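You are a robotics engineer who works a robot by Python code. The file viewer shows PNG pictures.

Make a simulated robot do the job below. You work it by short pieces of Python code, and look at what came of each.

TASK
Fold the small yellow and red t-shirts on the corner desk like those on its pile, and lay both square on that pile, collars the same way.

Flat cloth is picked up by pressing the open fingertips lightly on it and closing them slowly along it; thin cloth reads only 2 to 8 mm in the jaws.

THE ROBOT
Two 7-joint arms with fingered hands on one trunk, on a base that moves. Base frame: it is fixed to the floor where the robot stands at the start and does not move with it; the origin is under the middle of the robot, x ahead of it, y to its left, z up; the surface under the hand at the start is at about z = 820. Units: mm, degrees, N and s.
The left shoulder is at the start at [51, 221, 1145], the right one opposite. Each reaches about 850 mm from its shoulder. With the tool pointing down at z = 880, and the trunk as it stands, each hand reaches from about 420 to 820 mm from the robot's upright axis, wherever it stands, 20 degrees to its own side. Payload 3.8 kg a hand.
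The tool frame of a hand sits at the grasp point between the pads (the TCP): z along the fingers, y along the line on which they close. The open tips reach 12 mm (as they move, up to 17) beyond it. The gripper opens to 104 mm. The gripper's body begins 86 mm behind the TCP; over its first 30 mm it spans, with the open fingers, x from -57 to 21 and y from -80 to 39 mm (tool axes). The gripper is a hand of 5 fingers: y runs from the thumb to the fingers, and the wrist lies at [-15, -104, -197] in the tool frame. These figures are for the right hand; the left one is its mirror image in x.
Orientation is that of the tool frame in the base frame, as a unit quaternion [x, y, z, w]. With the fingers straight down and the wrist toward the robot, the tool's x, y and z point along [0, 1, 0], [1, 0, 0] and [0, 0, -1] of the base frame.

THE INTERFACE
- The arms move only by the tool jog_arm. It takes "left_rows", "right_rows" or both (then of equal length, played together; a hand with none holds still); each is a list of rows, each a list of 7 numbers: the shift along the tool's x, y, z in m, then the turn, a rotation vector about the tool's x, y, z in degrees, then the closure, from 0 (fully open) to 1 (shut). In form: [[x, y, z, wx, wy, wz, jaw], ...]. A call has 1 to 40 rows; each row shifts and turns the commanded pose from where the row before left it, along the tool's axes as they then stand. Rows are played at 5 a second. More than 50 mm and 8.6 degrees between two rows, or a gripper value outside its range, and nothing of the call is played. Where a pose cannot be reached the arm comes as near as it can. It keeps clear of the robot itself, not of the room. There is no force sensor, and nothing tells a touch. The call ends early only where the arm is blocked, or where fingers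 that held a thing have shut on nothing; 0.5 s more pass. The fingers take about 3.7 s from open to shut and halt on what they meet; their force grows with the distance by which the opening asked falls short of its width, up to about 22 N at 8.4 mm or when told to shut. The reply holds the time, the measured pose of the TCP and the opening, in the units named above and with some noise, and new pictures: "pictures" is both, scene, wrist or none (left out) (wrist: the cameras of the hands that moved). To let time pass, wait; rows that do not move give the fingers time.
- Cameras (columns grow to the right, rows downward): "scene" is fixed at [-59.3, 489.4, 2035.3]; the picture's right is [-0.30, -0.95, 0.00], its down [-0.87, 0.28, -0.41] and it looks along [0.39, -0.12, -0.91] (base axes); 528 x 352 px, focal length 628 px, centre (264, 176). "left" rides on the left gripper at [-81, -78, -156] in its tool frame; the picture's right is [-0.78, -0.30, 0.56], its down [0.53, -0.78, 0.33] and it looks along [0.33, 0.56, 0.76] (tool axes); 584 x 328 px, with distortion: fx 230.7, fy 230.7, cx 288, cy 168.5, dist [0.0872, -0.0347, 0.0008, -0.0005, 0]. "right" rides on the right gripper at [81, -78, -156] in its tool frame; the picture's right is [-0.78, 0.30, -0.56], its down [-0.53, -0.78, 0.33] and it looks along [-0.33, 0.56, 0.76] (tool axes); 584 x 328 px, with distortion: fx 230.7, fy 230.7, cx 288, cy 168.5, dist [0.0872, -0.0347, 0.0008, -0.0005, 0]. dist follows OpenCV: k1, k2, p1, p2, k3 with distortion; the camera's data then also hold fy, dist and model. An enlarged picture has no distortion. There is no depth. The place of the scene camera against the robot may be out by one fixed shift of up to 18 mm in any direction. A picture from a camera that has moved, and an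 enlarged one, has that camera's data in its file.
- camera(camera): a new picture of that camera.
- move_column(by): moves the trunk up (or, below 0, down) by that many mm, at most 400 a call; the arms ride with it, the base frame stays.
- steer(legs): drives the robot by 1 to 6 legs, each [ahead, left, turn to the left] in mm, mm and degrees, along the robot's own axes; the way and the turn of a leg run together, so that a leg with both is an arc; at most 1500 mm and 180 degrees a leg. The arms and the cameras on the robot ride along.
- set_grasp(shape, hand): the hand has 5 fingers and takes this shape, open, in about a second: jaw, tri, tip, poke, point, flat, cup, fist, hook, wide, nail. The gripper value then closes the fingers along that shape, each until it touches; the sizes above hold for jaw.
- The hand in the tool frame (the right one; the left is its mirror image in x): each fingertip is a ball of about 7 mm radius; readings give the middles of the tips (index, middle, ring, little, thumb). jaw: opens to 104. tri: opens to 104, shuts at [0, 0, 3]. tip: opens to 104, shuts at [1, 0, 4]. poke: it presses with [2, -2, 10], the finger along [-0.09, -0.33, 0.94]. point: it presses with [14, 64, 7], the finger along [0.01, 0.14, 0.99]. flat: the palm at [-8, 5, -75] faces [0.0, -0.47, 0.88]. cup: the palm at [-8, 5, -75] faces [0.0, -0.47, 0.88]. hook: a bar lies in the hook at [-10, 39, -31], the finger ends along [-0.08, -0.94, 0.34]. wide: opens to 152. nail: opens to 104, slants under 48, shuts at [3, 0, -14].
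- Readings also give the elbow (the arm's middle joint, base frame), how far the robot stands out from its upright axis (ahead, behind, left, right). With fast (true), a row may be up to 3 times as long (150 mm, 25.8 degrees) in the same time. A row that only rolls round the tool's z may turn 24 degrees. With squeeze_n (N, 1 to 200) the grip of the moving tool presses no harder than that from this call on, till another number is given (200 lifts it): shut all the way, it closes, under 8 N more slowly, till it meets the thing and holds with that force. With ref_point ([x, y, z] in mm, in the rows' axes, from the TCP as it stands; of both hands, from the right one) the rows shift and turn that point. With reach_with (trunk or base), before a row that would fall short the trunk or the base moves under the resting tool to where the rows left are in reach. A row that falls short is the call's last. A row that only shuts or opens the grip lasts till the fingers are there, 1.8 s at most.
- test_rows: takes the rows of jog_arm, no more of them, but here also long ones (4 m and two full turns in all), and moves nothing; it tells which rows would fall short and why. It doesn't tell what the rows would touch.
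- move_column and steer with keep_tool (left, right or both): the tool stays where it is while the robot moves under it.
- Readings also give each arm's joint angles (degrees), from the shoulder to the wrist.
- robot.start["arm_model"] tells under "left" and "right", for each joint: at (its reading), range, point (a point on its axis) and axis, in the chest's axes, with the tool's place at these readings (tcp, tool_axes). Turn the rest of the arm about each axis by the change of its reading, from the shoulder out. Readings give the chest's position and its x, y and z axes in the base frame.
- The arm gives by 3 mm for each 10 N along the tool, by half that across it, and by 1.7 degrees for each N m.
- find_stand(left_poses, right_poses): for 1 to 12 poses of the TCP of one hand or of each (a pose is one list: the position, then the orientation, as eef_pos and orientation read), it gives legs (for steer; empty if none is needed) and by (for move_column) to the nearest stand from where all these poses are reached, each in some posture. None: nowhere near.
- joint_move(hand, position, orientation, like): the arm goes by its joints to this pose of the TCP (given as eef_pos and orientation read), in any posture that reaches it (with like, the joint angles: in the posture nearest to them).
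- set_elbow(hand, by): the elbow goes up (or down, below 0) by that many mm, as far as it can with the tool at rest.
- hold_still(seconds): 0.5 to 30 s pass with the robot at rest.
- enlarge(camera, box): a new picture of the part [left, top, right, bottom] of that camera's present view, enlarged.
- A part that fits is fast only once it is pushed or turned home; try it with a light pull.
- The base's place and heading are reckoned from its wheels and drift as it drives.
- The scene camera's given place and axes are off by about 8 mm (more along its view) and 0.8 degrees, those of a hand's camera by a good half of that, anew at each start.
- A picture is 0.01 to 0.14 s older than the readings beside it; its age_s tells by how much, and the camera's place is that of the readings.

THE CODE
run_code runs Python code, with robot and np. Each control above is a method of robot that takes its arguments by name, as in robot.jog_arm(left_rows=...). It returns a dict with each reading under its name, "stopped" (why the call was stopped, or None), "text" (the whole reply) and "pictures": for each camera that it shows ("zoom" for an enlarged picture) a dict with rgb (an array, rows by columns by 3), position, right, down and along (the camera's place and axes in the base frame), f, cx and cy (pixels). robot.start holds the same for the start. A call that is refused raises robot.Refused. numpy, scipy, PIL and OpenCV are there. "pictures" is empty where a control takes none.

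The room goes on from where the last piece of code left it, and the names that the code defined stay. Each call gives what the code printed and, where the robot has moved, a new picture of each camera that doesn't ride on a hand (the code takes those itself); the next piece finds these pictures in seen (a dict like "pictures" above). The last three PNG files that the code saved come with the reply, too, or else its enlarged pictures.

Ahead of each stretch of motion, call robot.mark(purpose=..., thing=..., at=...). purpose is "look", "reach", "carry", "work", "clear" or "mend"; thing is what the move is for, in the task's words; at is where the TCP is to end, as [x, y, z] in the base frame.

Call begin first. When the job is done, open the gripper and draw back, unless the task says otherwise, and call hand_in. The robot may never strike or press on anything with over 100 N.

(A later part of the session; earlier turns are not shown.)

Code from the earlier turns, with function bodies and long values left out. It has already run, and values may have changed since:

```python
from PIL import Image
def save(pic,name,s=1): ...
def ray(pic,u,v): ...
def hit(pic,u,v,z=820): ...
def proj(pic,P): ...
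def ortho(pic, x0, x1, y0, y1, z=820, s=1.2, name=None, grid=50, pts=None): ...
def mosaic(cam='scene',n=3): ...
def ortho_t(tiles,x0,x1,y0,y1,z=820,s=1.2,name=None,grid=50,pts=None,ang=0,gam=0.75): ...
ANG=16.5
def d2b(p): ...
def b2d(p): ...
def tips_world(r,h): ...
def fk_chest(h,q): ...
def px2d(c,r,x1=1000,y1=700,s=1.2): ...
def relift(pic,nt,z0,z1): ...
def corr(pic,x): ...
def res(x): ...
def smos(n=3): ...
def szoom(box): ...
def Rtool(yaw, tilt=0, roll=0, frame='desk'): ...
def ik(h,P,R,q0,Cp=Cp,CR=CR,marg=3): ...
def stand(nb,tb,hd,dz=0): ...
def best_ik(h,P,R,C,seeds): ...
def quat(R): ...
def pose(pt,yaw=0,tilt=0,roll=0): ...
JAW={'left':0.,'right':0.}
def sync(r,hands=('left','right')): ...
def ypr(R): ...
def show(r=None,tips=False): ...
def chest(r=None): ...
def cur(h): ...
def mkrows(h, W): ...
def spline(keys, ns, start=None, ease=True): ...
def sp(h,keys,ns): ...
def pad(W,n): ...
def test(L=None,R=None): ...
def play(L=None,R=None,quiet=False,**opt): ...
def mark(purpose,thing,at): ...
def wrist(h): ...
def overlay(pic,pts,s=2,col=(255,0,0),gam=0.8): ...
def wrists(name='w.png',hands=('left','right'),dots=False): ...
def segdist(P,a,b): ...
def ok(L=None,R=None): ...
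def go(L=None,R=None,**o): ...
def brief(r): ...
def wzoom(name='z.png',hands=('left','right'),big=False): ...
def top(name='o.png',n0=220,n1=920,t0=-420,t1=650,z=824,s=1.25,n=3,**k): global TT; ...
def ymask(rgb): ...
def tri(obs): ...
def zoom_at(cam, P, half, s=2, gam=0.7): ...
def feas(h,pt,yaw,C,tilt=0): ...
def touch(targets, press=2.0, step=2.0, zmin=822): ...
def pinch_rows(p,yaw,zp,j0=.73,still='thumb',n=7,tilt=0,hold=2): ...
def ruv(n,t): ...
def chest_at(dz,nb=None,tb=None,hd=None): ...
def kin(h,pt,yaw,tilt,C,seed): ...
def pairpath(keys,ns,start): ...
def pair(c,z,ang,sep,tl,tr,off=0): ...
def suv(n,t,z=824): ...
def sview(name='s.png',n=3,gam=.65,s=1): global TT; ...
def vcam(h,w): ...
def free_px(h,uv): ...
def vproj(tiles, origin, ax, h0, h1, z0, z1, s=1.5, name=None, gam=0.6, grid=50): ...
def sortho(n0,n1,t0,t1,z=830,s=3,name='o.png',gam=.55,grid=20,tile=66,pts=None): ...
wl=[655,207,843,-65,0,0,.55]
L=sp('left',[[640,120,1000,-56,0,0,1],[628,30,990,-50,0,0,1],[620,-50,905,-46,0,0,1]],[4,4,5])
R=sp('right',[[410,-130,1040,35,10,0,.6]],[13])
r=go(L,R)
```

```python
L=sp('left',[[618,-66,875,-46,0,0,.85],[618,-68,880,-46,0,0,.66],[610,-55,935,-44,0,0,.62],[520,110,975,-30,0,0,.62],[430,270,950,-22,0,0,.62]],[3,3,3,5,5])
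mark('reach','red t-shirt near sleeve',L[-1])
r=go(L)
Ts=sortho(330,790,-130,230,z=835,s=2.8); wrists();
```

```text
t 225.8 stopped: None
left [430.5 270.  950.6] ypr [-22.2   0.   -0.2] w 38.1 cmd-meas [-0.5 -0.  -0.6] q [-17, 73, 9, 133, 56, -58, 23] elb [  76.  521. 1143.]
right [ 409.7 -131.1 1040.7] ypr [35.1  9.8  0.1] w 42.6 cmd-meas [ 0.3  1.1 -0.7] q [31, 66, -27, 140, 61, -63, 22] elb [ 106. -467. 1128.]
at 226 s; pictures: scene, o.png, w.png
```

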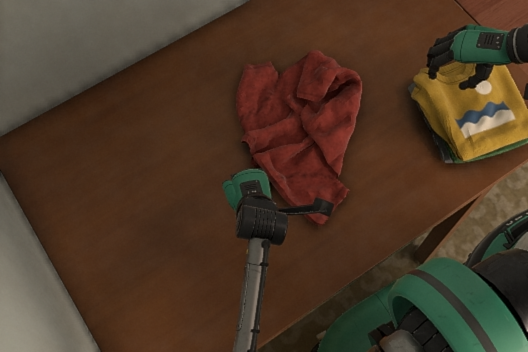

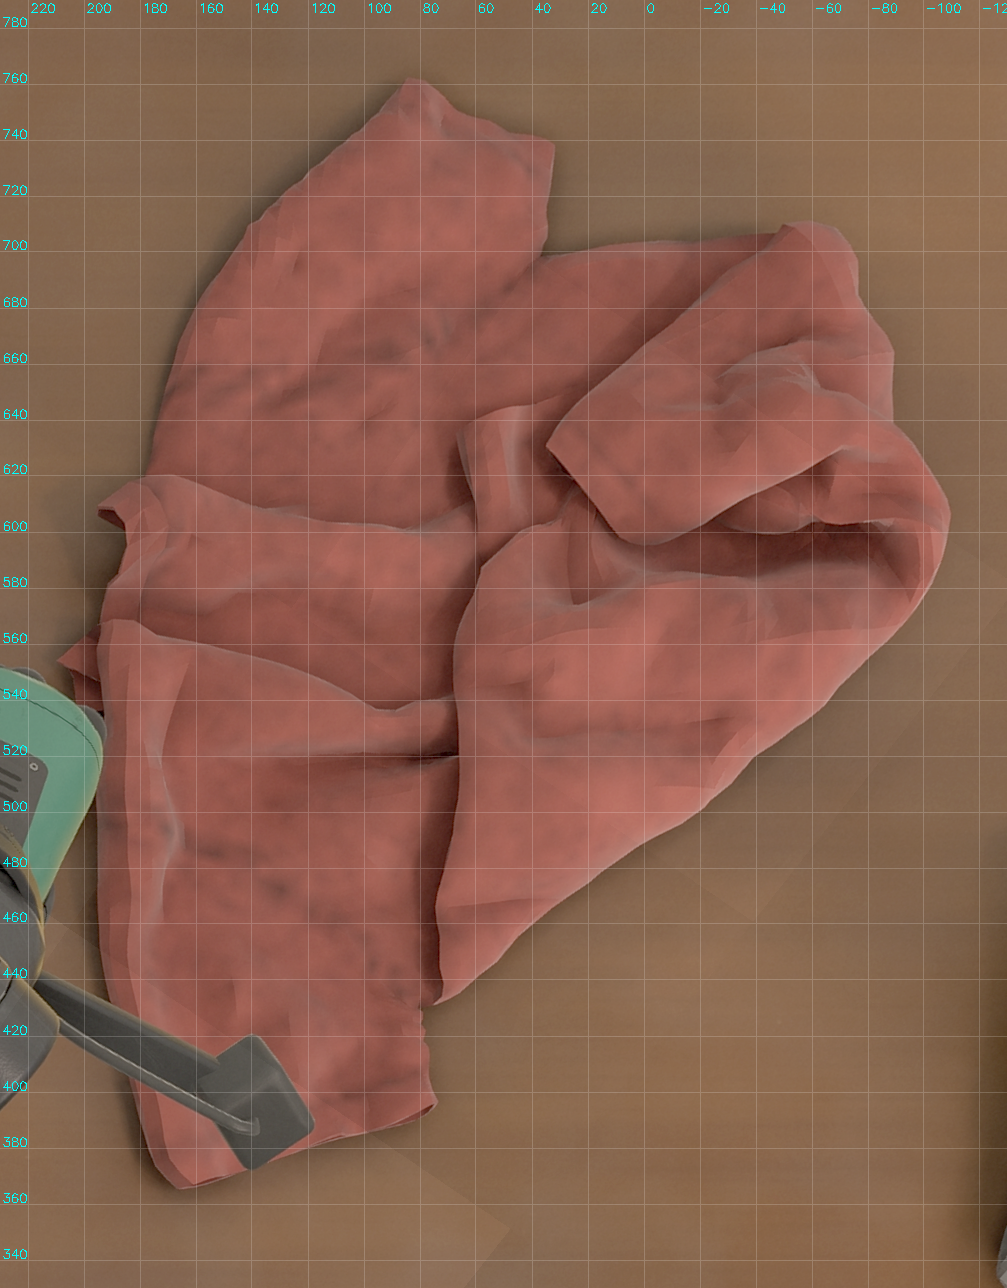

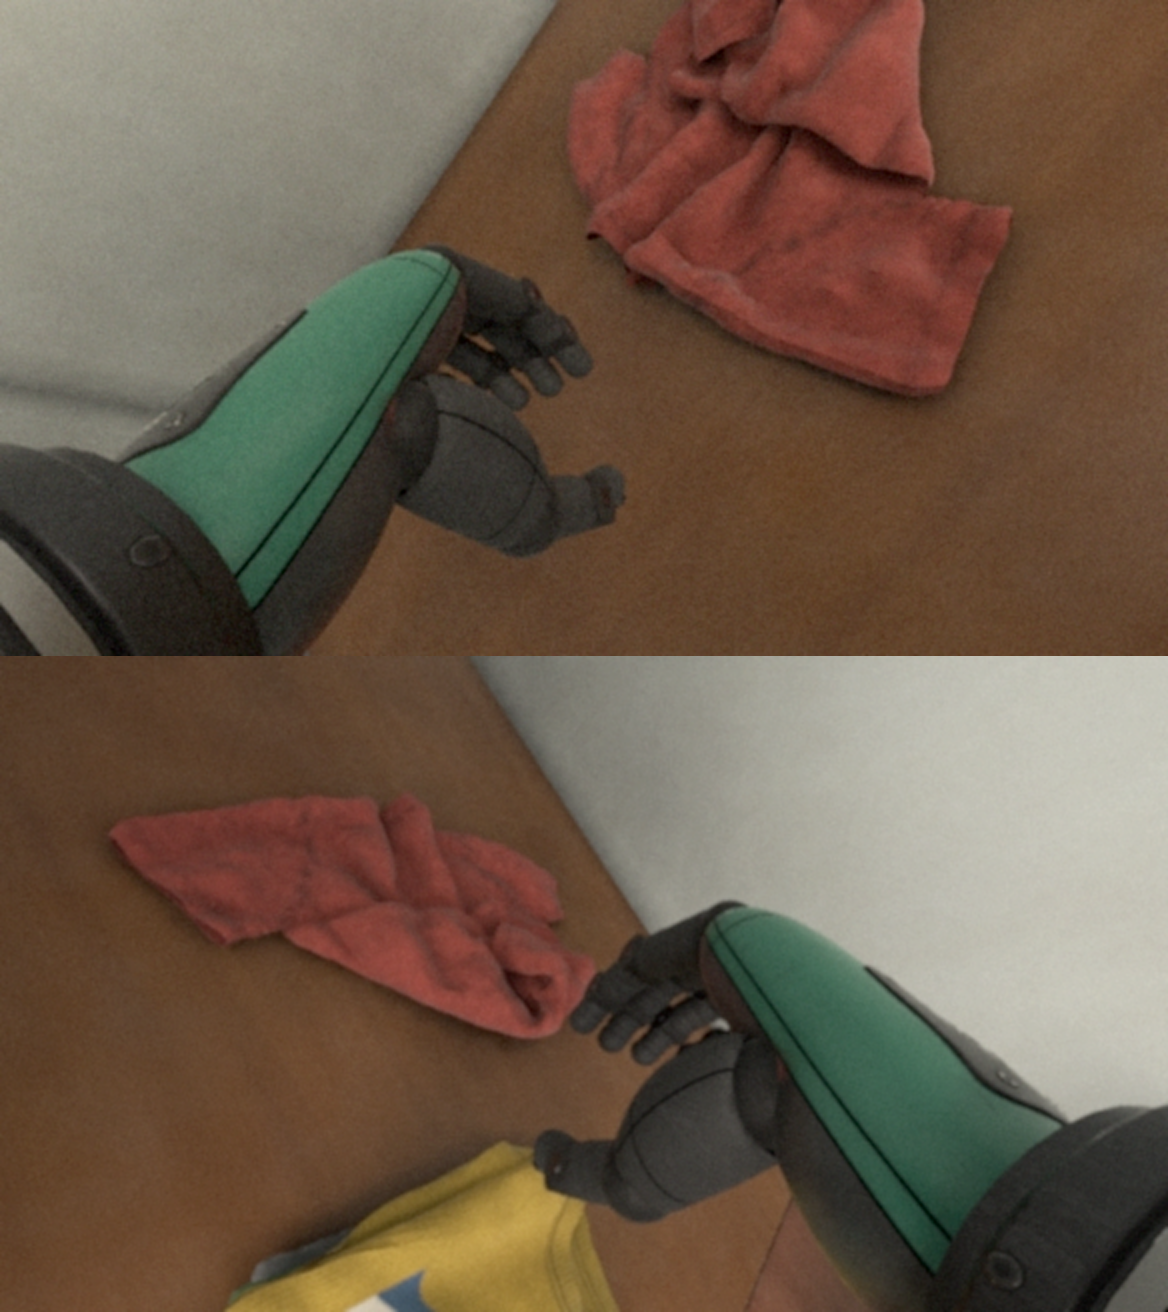

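```python
zs,c=zoom_at('scene',(615,40,840),33,gam=.5); Image.fromarray(c).save('a.png')
zl,a=zoom_at('left',(615,45,840),48,gam=.5); Image.fromarray(a).save('b.png')
zr,b=zoom_at('right',(615,45,840),48,gam=.5); Image.fromarray(b).save('c.png')
```

```text
at 226 s; pictures: a.png, b.png, c.png
```

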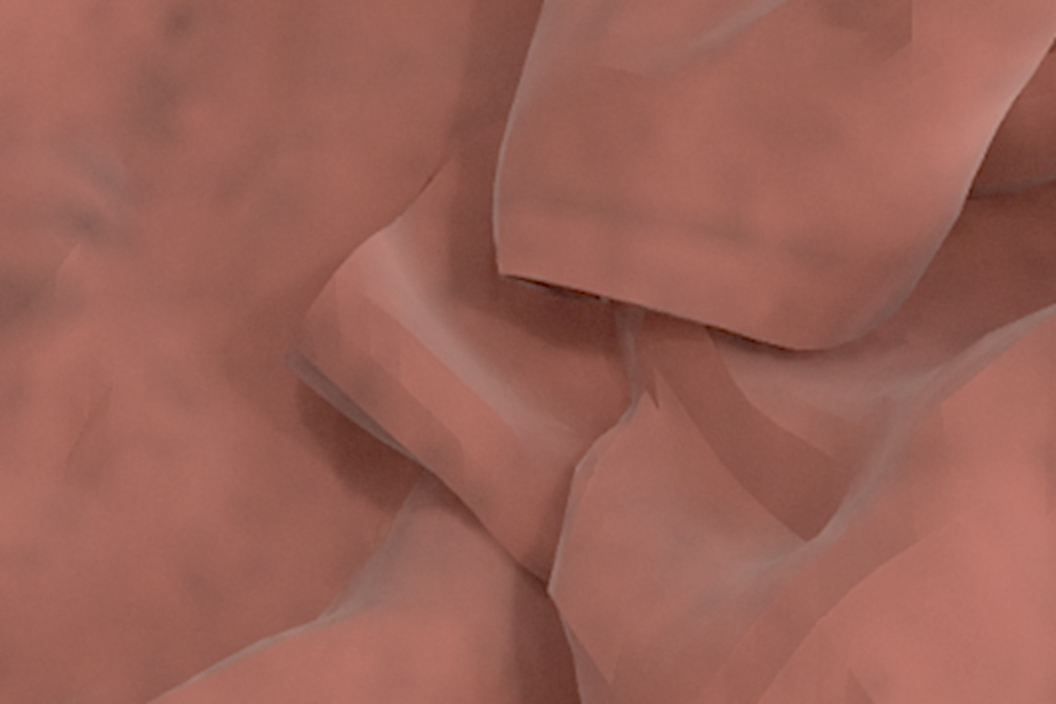

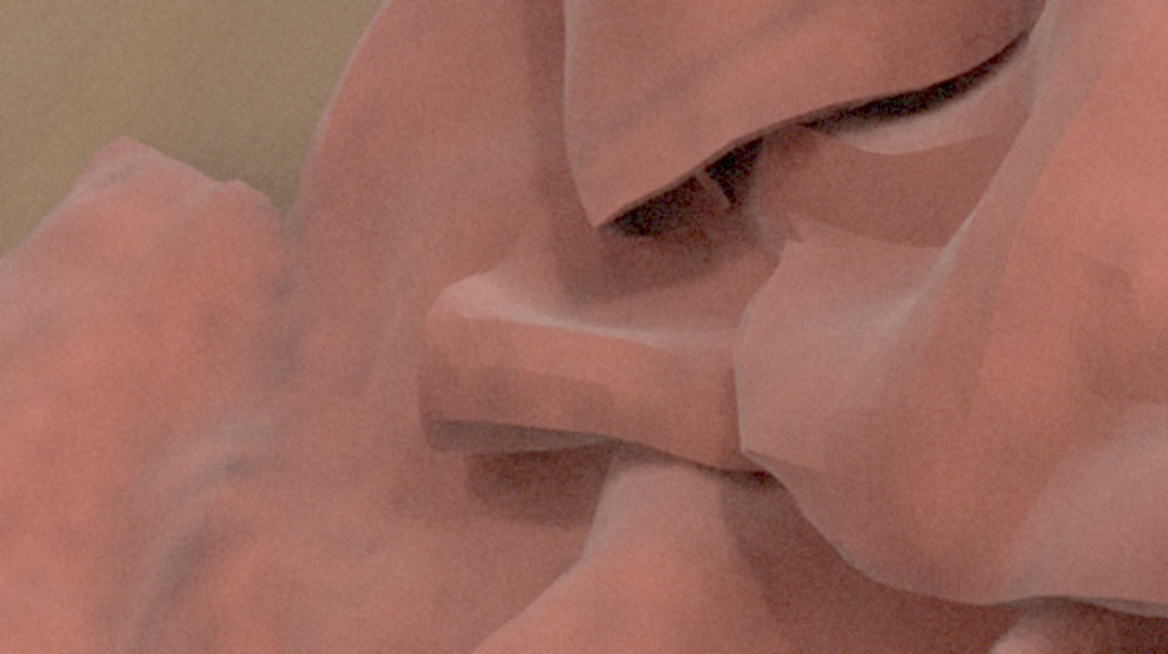

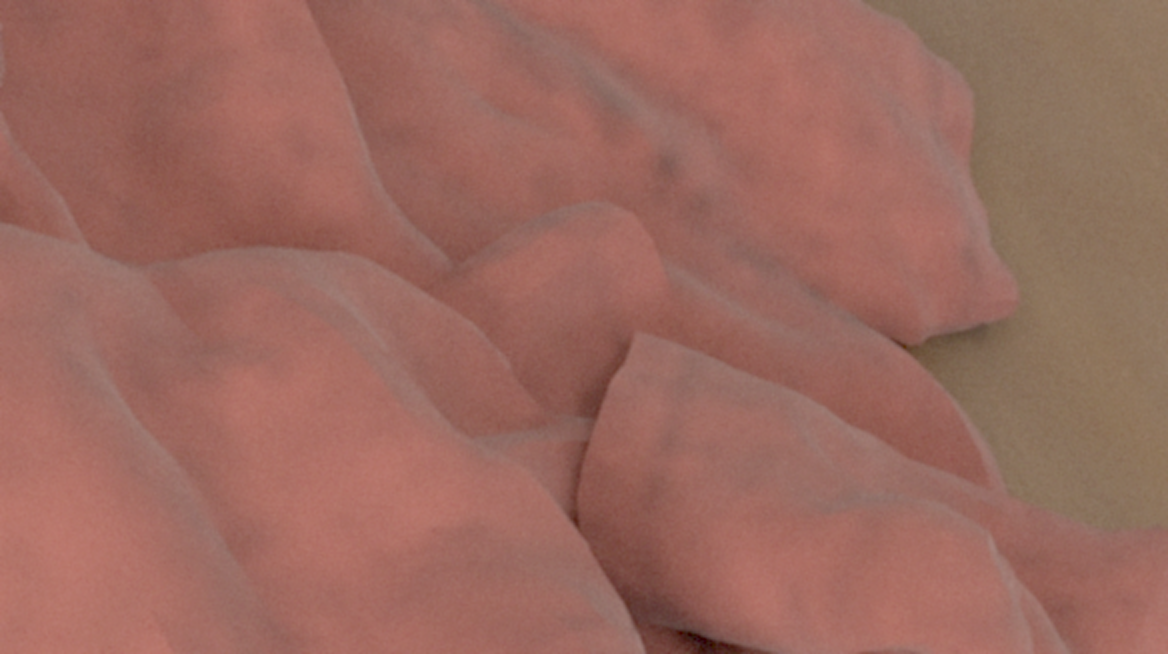

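```python
print('corner',tri([(zs,(290/2,358/2)),(zl,(428/2,445/2))]))
print('hump end',tri([(zs,(365/2,240/2)),(zl,(445/2,288/2)),(zr,(615/2,207/2))]))
print('cornerB',tri([(zs,(499/2,272/2)),(zl,(595/2,225/2)),(zr,(636/2,333/2))]))
print('pleat tip',tri([(zs,(549/2,590/2)),(zl,(742/2,450/2))]))
print('pleat in',tri([(zs,(645/2,395/2)),(zl,(787/2,243/2))]))
zl2,a=zoom_at('left',(385,140,830),75,gam=.5); ortho_t(zl2,340,460,60,210,z=828,s=5,ang=ANG,grid=20,name='a.png',gam=.5)
for yaw in(43,30):
    print(yaw,ok(None,sp('right',[[560,0,960,yaw,0,0,.66],[626,58,845,yaw,0,0,.66]],[7,5])))
```

```text
corner (array([637.01190772,  61.91678835, 830.82742221]), [2.5, 2.5])
hump end (array([627.7040437 ,  56.35576075, 855.67352855]), [7.0, 4.1, 5.4])
cornerB (array([621.83715979,  37.87296286, 845.96824453]), [4.1, 3.8, 2.0])
pleat tip (array([586.13944114,  55.0094948 , 835.24048975]), [3.0, 3.0])
pleat in (array([603.4880128 ,  26.41423669, 833.61929966]), [3.1, 3.1])
43 True
30 True
at 226 s; pictures: scene, a.png
```

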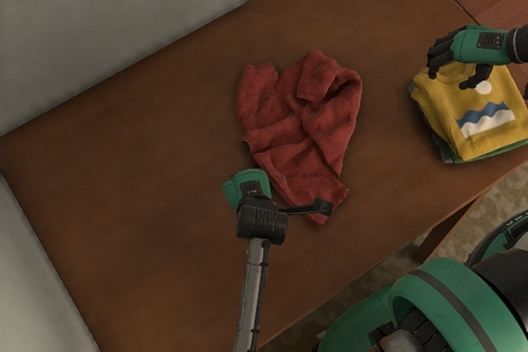

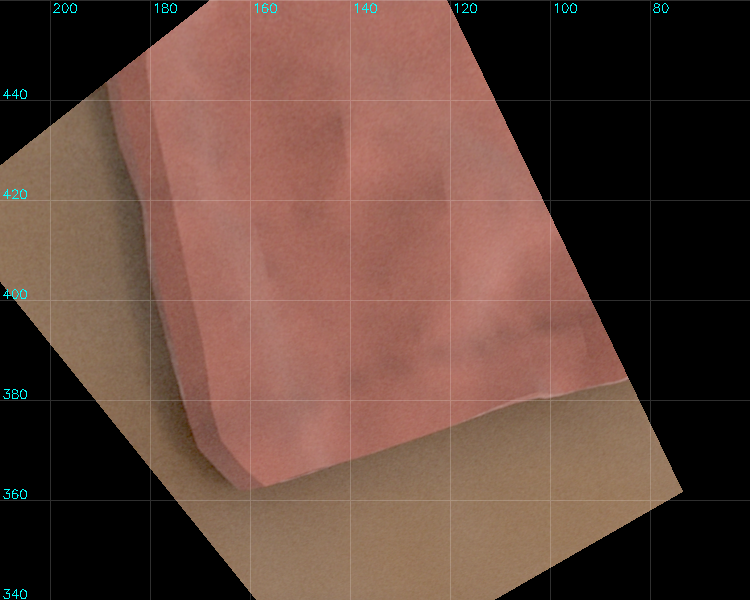

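```python
L=sp('left',[[400,190,905,-25,2,0,.66],[381,150,865,-25,4,0,.66]],[6,6])
R=sp('right',[[540,-30,970,24,2,0,.64],[624,54,885,15,0,0,.66]],[6,6])
mark('reach','red t-shirt near sleeve and hem corner',R[-1])
r=go(L,R)
zr2,b=zoom_at('right',(620,50,838),80,gam=.5); zl2,a=zoom_at('left',(380,150,828),90,gam=.5)
A=ortho_t(zl2,330,450,90,210,z=827,s=5,ang=ANG,grid=20,gam=.5); B=ortho_t(zr2,560,680,-10,110,z=838,s=5,ang=ANG,grid=20,gam=.5)
Image.fromarray(np.hstack([A,B])).save('a.png'); Image.fromarray(b).save('b.png')
```

```text
t 228.8 stopped: None
left [381.  149.  864.8] ypr [-24.8   4.   -0.1] w 35.0 cmd-meas [-0.   1.   0.2] q [-5, 53, -27, 137, 19, -60, 34] elb [  72.  467. 1043.]
right [624.1  52.6 884.9] ypr [14.9 -0.1  0.2] w 35.8 cmd-meas [-0.1  1.4  0.1] q [56, 4, -57, 66, 25, -65, 33] elb [ 281. -206. 1066.]
at 229 s; pictures: scene, a.png, b.png
```

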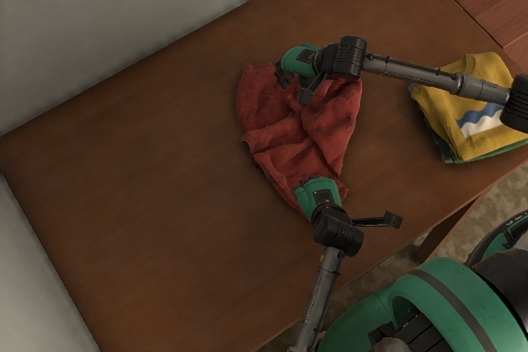

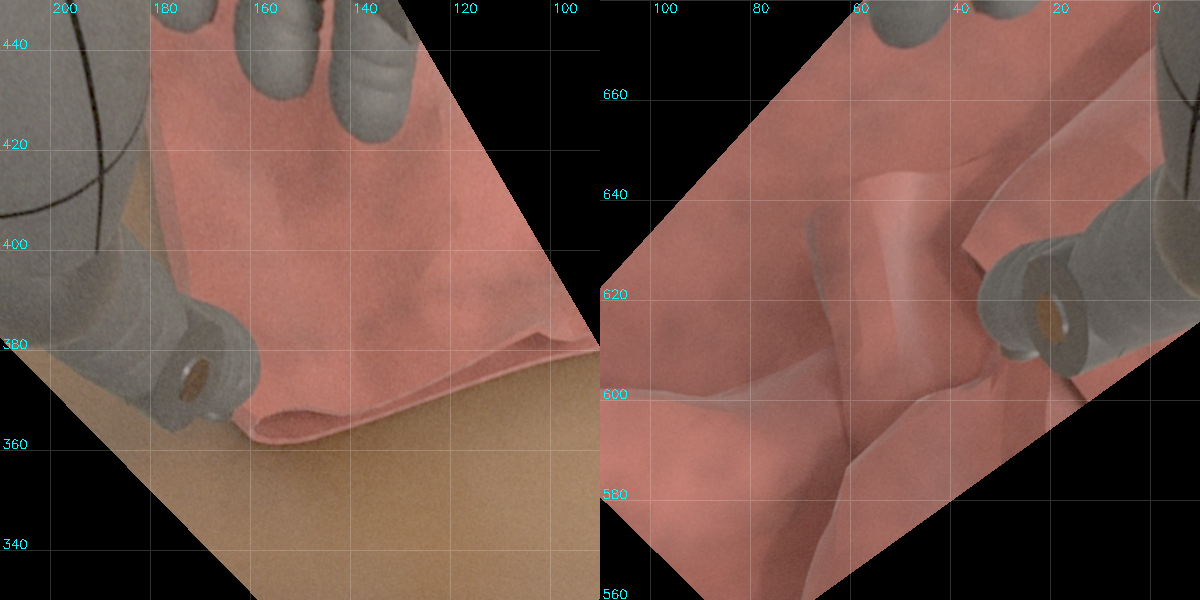

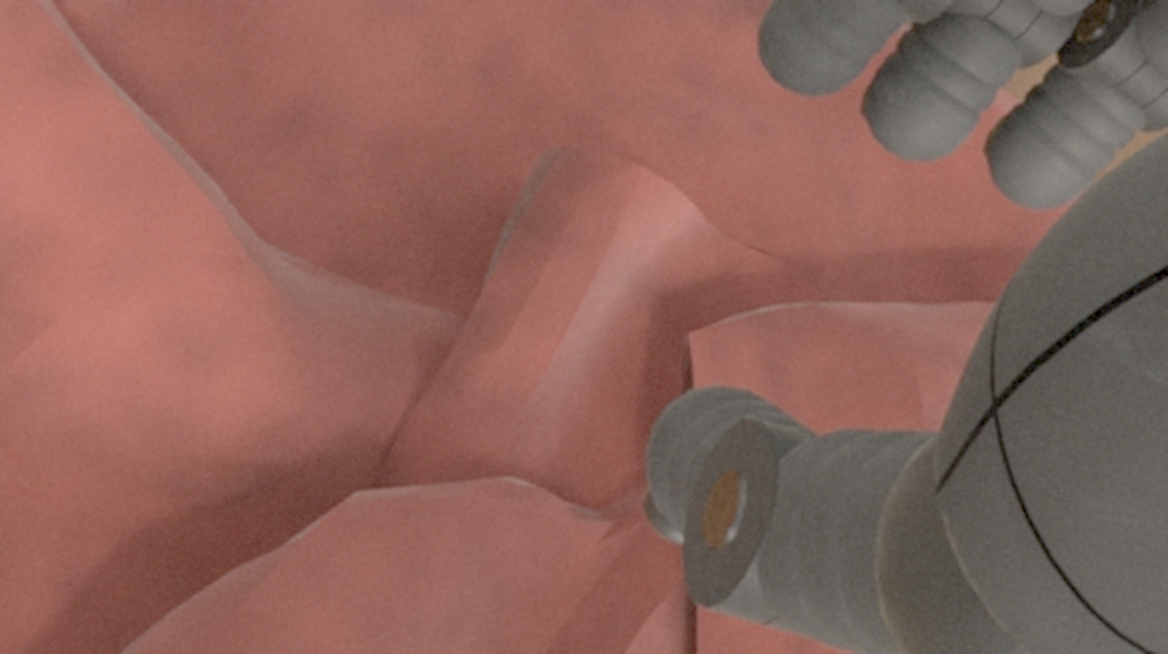

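```python
wl=[380,151,830.3,-25,5,0,.67]; wr=[632,57,838,10,0,0,.69]
r=go(sp('left',[wl],[4]),sp('right',[[631,57,862,11,0,0,.69],wr],[2,2]),quiet=True); brief(r); wzoom('z0.png')
mark('work','red t-shirt',(612,53,838))
L=pinch_rows((380,151),-25,830.3,.67,'fingers',tilt=5,n=8); R=pinch_rows((632,57),10,838,.69,'thumb',n=8)
r=go(L,R,quiet=True); brief(r); wzoom('z1.png');
```

```text
left cmd z 830.3 meas [380.1 150.2 834.4] w 34.4 tip z [833.3 833.  836.9 828.8] local [ 24.1   3.2  25.1   3.6 -25.2   3.4] [-24.9   4.9   0.1]
   right cmd z 838.0 meas [632.2  55.8 837.3] w 33.0 tip z [833.5 833.4 836.8 834.8] local [ 24.    3.7  24.1   3.8 -24.    2.6] [10.  -0.2  0.1]
   left cmd z 830.3 meas [394.6 144.7 832.5] w 5.6 tip z [829.  829.8 832.4 833.2] local [ 9.7  4.4  9.3  3.6 -1.3 -0.8] [-24.7   5.3   0.2]
   right cmd z 838.0 meas [613.   52.7 837.9] w 3.1 tip z [833.9 836.6 837.9 838.7] local [10.3  4.   3.7  1.3  0.8 -0.8] [10.  -0.2  0.1]
at 233 s; pictures: scene, z0.png, z1.png
```

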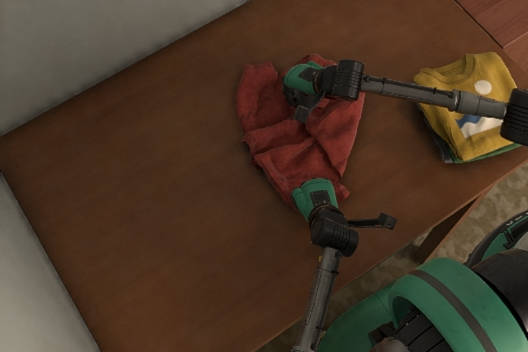

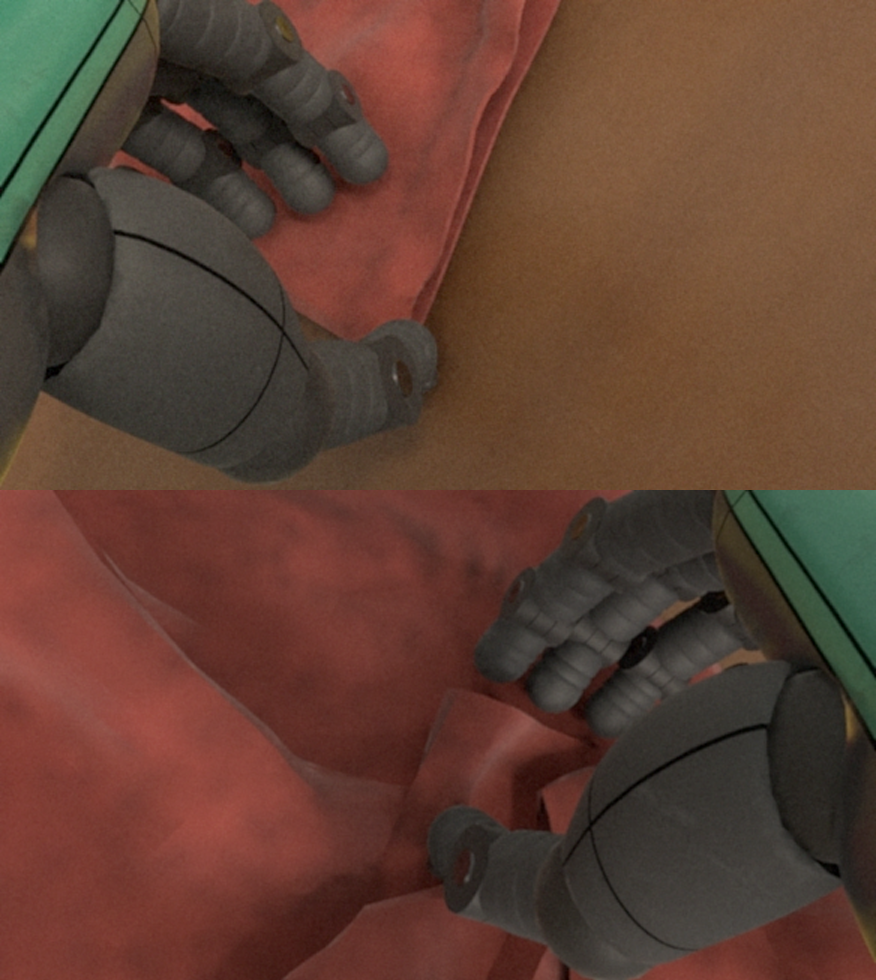

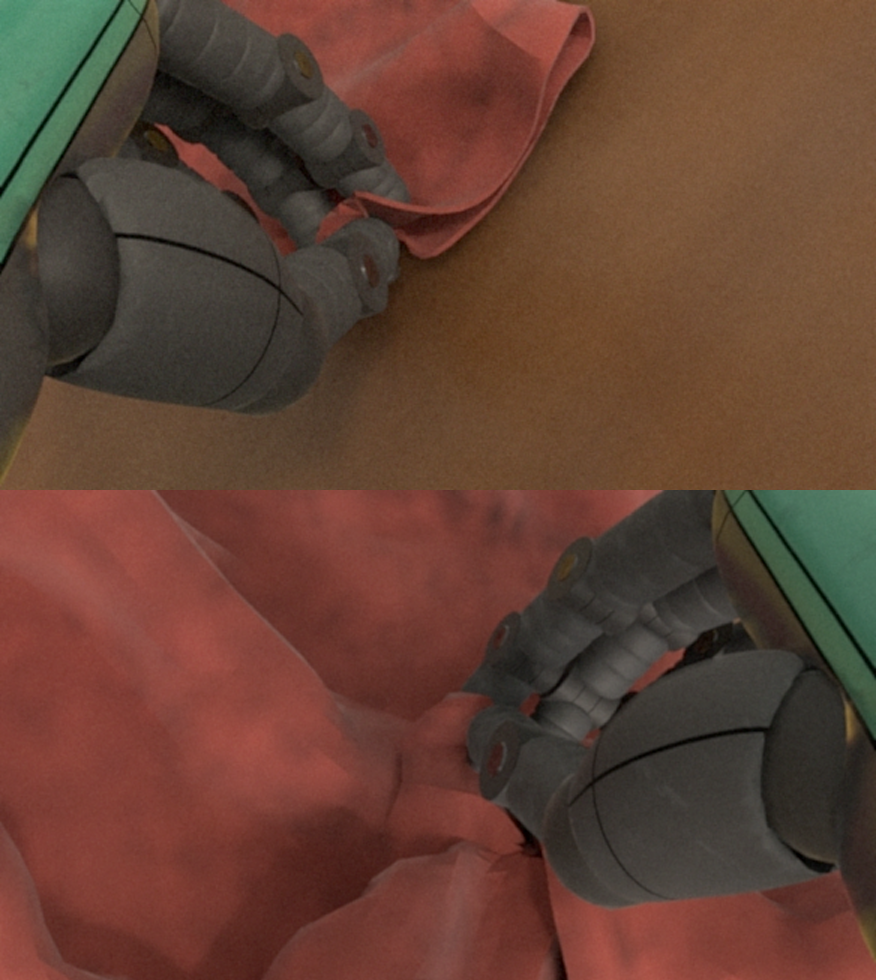

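```python
L=sp('left',[[400,150,860,-24,4,0,1],[425,180,925,-20,5,0,1],[450,205,1010,-16,10,0,1]],[4,4,5])
R=sp('right',[[600,52,885,11,0,0,1],[540,5,960,14,3,0,1],[465,-70,985,16,8,0,1]],[4,4,5])
mark('work','red t-shirt',R[-1])
r=go(L,R); sview(); wrists();
```

```text
t 236.4 stopped: None
left [ 449.8  204.8 1010.4] ypr [-15.7  10.1   0. ] w 4.8 cmd-meas [ 0.2  0.2 -0.4] q [7, 59, -8, 141, 39, -73, 36] elb [ 113.  487. 1078.]
right [465.5 -70.8 984.6] ypr [16.   7.9  0.1] w 2.5 cmd-meas [-0.5  0.8  0.4] q [39, 41, -47, 129, 28, -80, 43] elb [ 182. -383. 1051.]
at 237 s; pictures: scene, s.png, w.png
```

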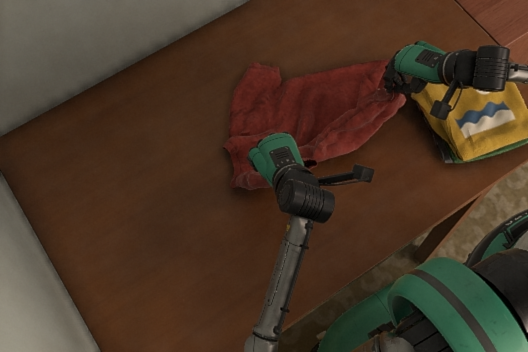

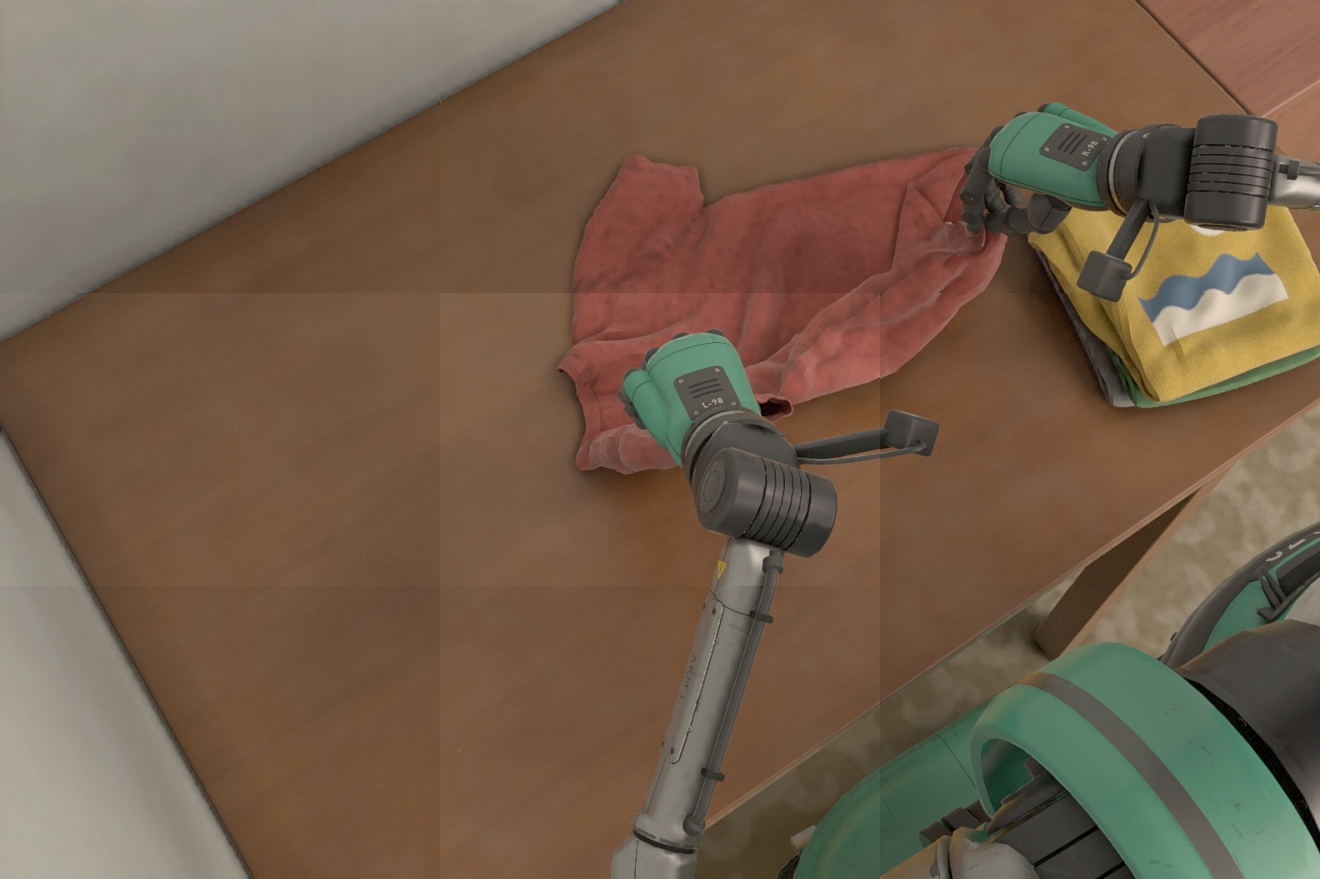

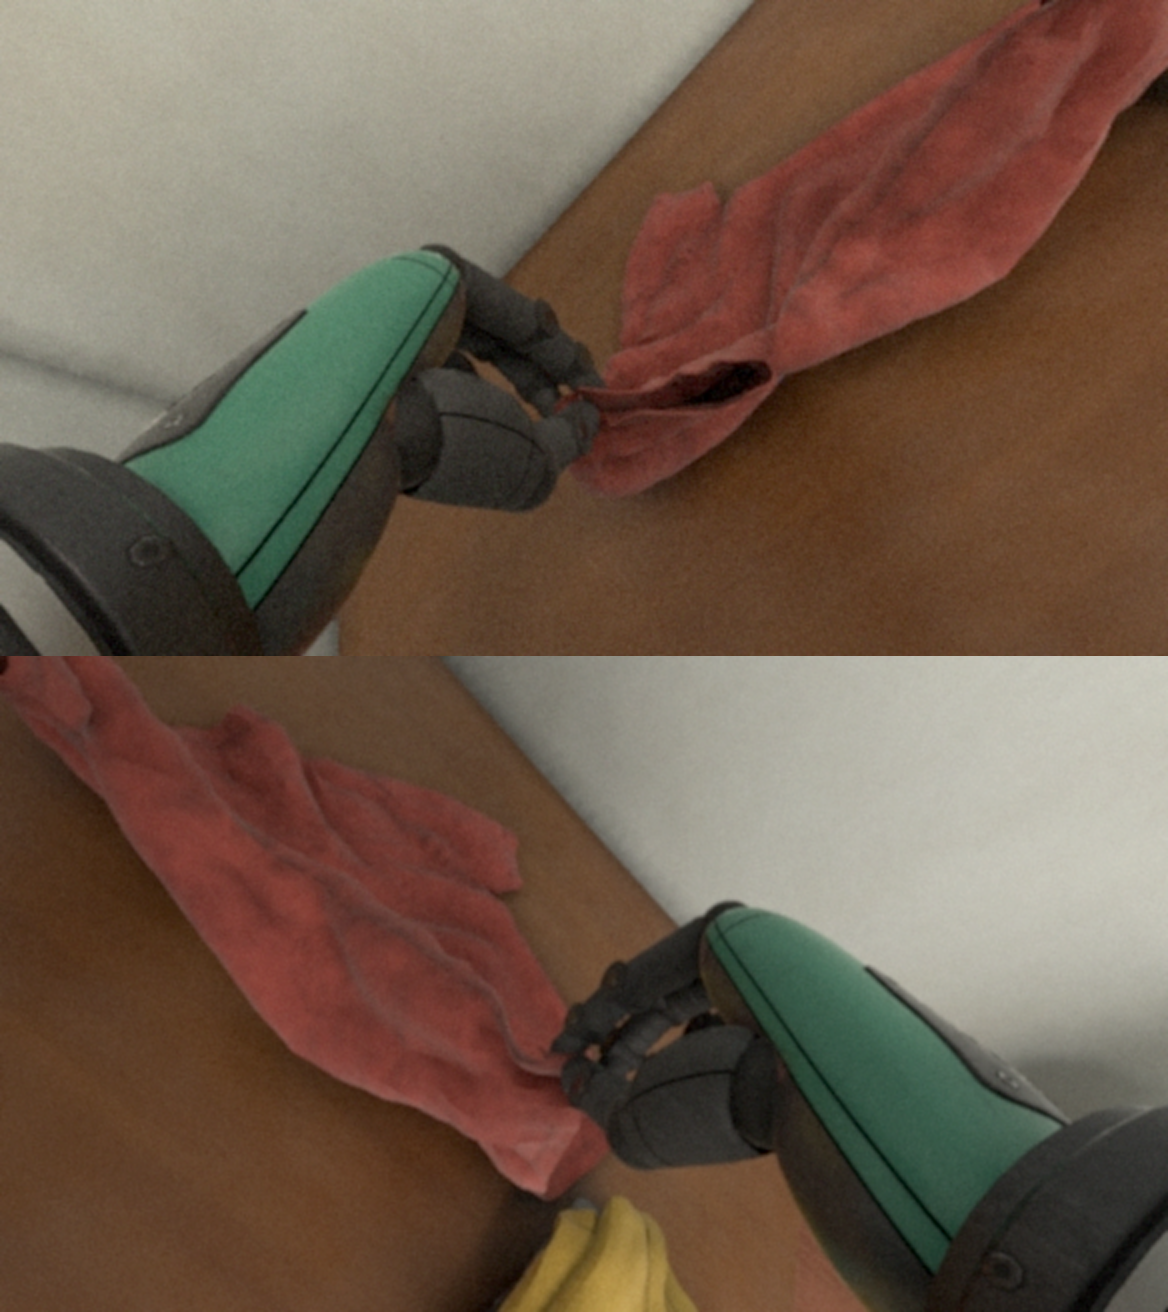

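```python
print(cur('left'), cur('right'), JAW)
```

```text
[ 4.50e+02  2.05e+02  1.01e+03 -1.60e+01  1.00e+01  0.00e+00  1.00e+00] [465. -70. 985.  16.   8.   0.   1.] {'left': 1.0, 'right': 1.0}
at 237 s; pictures: none, as the robot has not moved
```

```python
T=top('o.png',s=1.1)
w=wrists('w.png')
p=robot.camera(camera='scene')['pictures']['scene']
Image.fromarray(p['rgb']).resize((1056,704),Image.LANCZOS).save('s.png')
show()
```

```text
t 236.4 stopped: None
left [ 449.8  204.8 1010.4] ypr [-15.7  10.1   0. ] w 4.8 cmd-meas [ 0.2  0.2 -0.4] q [7, 59, -8, 141, 39, -73, 36] elb [ 113.  487. 1078.]
right [465.5 -70.8 984.6] ypr [16.   7.9  0.1] w 2.5 cmd-meas [-0.5  0.8  0.4] q [39, 41, -47, 129, 28, -80, 43] elb [ 182. -383. 1051.]
at 238 s; pictures: o.png, w.png, s.png
```

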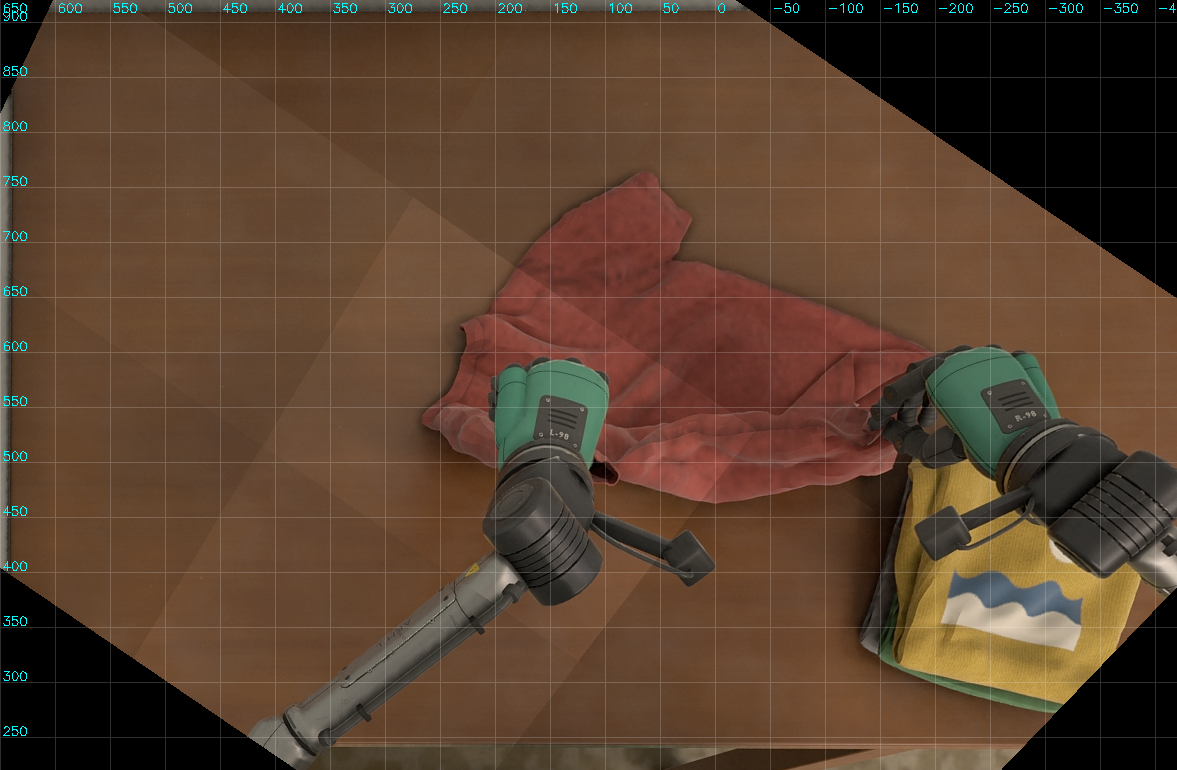

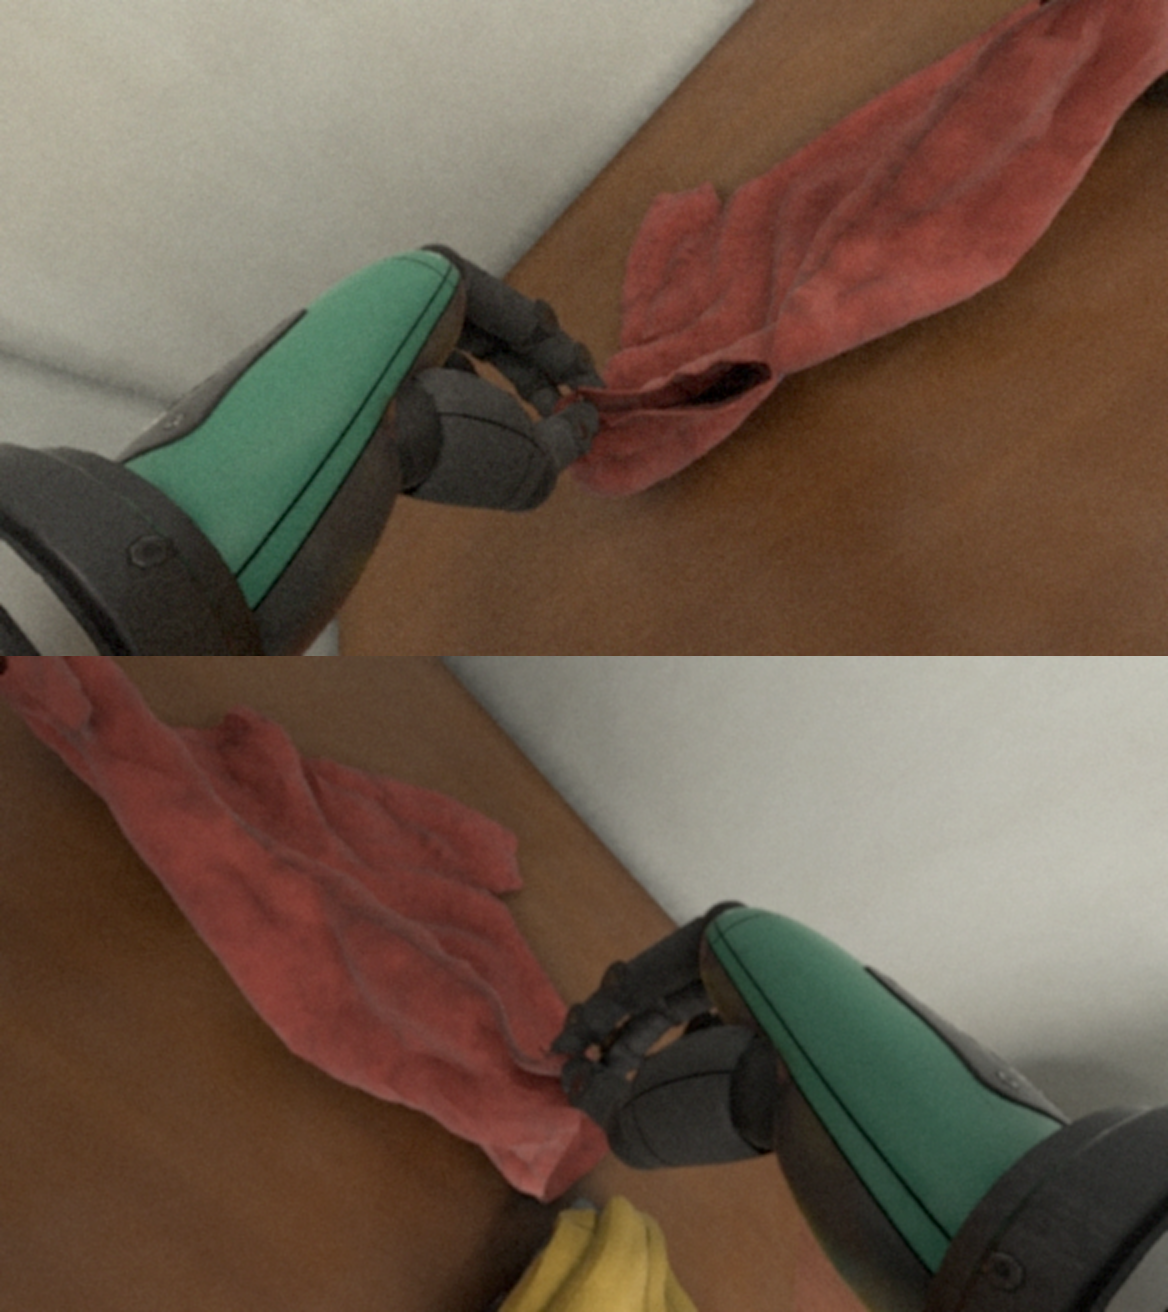

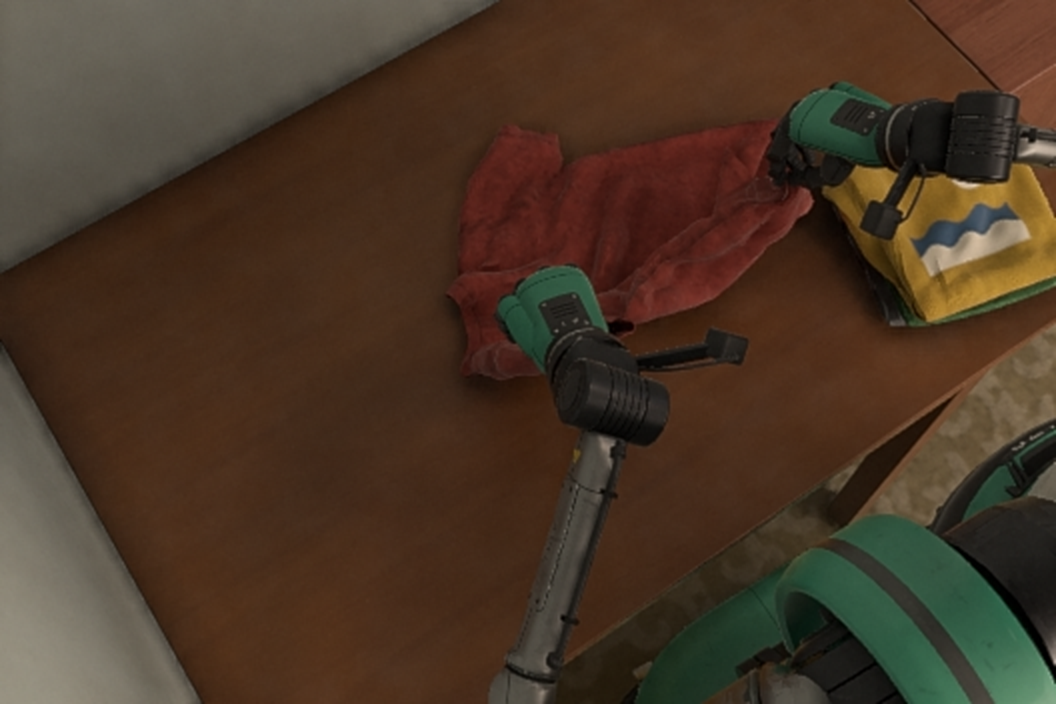

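```python
L=sp('left',[[505,218,1120,-14,20,0,1],[600,228,1255,-10,34,0,1],[690,230,1365,-8,46,0,1]],[5,6,6])
R=sp('right',[[518,-66,1060,14,18,0,1],[608,-68,1170,12,31,0,1],[690,-70,1275,10,42,0,1]],[5,6,6])
print(np.linalg.norm(L[:,:3]-R[:,:3],axis=1).round())
mark('carry','red t-shirt: lift it so that it hangs smooth',L[-1])
r=go(L,R); brief(r)
w=wrists('w.png')
p=robot.camera(camera='scene')['pictures']['scene']
Image.fromarray(p['rgb']).resize((1056,704),Image.LANCZOS).save('s.png')
```

```text
[279. 282. 285. 287. 291. 294. 297. 301. 304. 306. 308. 309. 311. 312.
 312. 313. 313.]
t 242.1 stopped: None
left [ 690.8  229.5 1364.4] ypr [-8.2 46.1  0. ] w 2.8 cmd-meas [-0.8  0.5  0.6] q [73, 36, -23, 95, 33, -66, 21] elb [ 307.  390. 1170.]
right [ 691.2  -72.6 1273.4] ypr [ 9.7 41.8  0.2] w 2.5 cmd-meas [-1.2  2.6  1.6] q [72, 22, -40, 93, 21, -63, 34] elb [ 300. -305. 1149.]
   left cmd z 1365.0 meas [ 690.8  229.5 1364.4] w 2.8 tip z [1369.2 1367.4 1366.4 1364.2] local [10.2  3.6  8.5  4.5  0.4  0.7] [-8.2 46.1  0. ]
   right cmd z 1275.0 meas [ 691.2  -72.6 1273.4] w 2.5 tip z [1276.2 1275.6 1274.4 1274.8] local [ 9.2  4.5  3.8  0.4  0.8 -1.2] [ 9.7 41.8  0.2]
at 243 s; pictures: scene, w.png, s.png
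```

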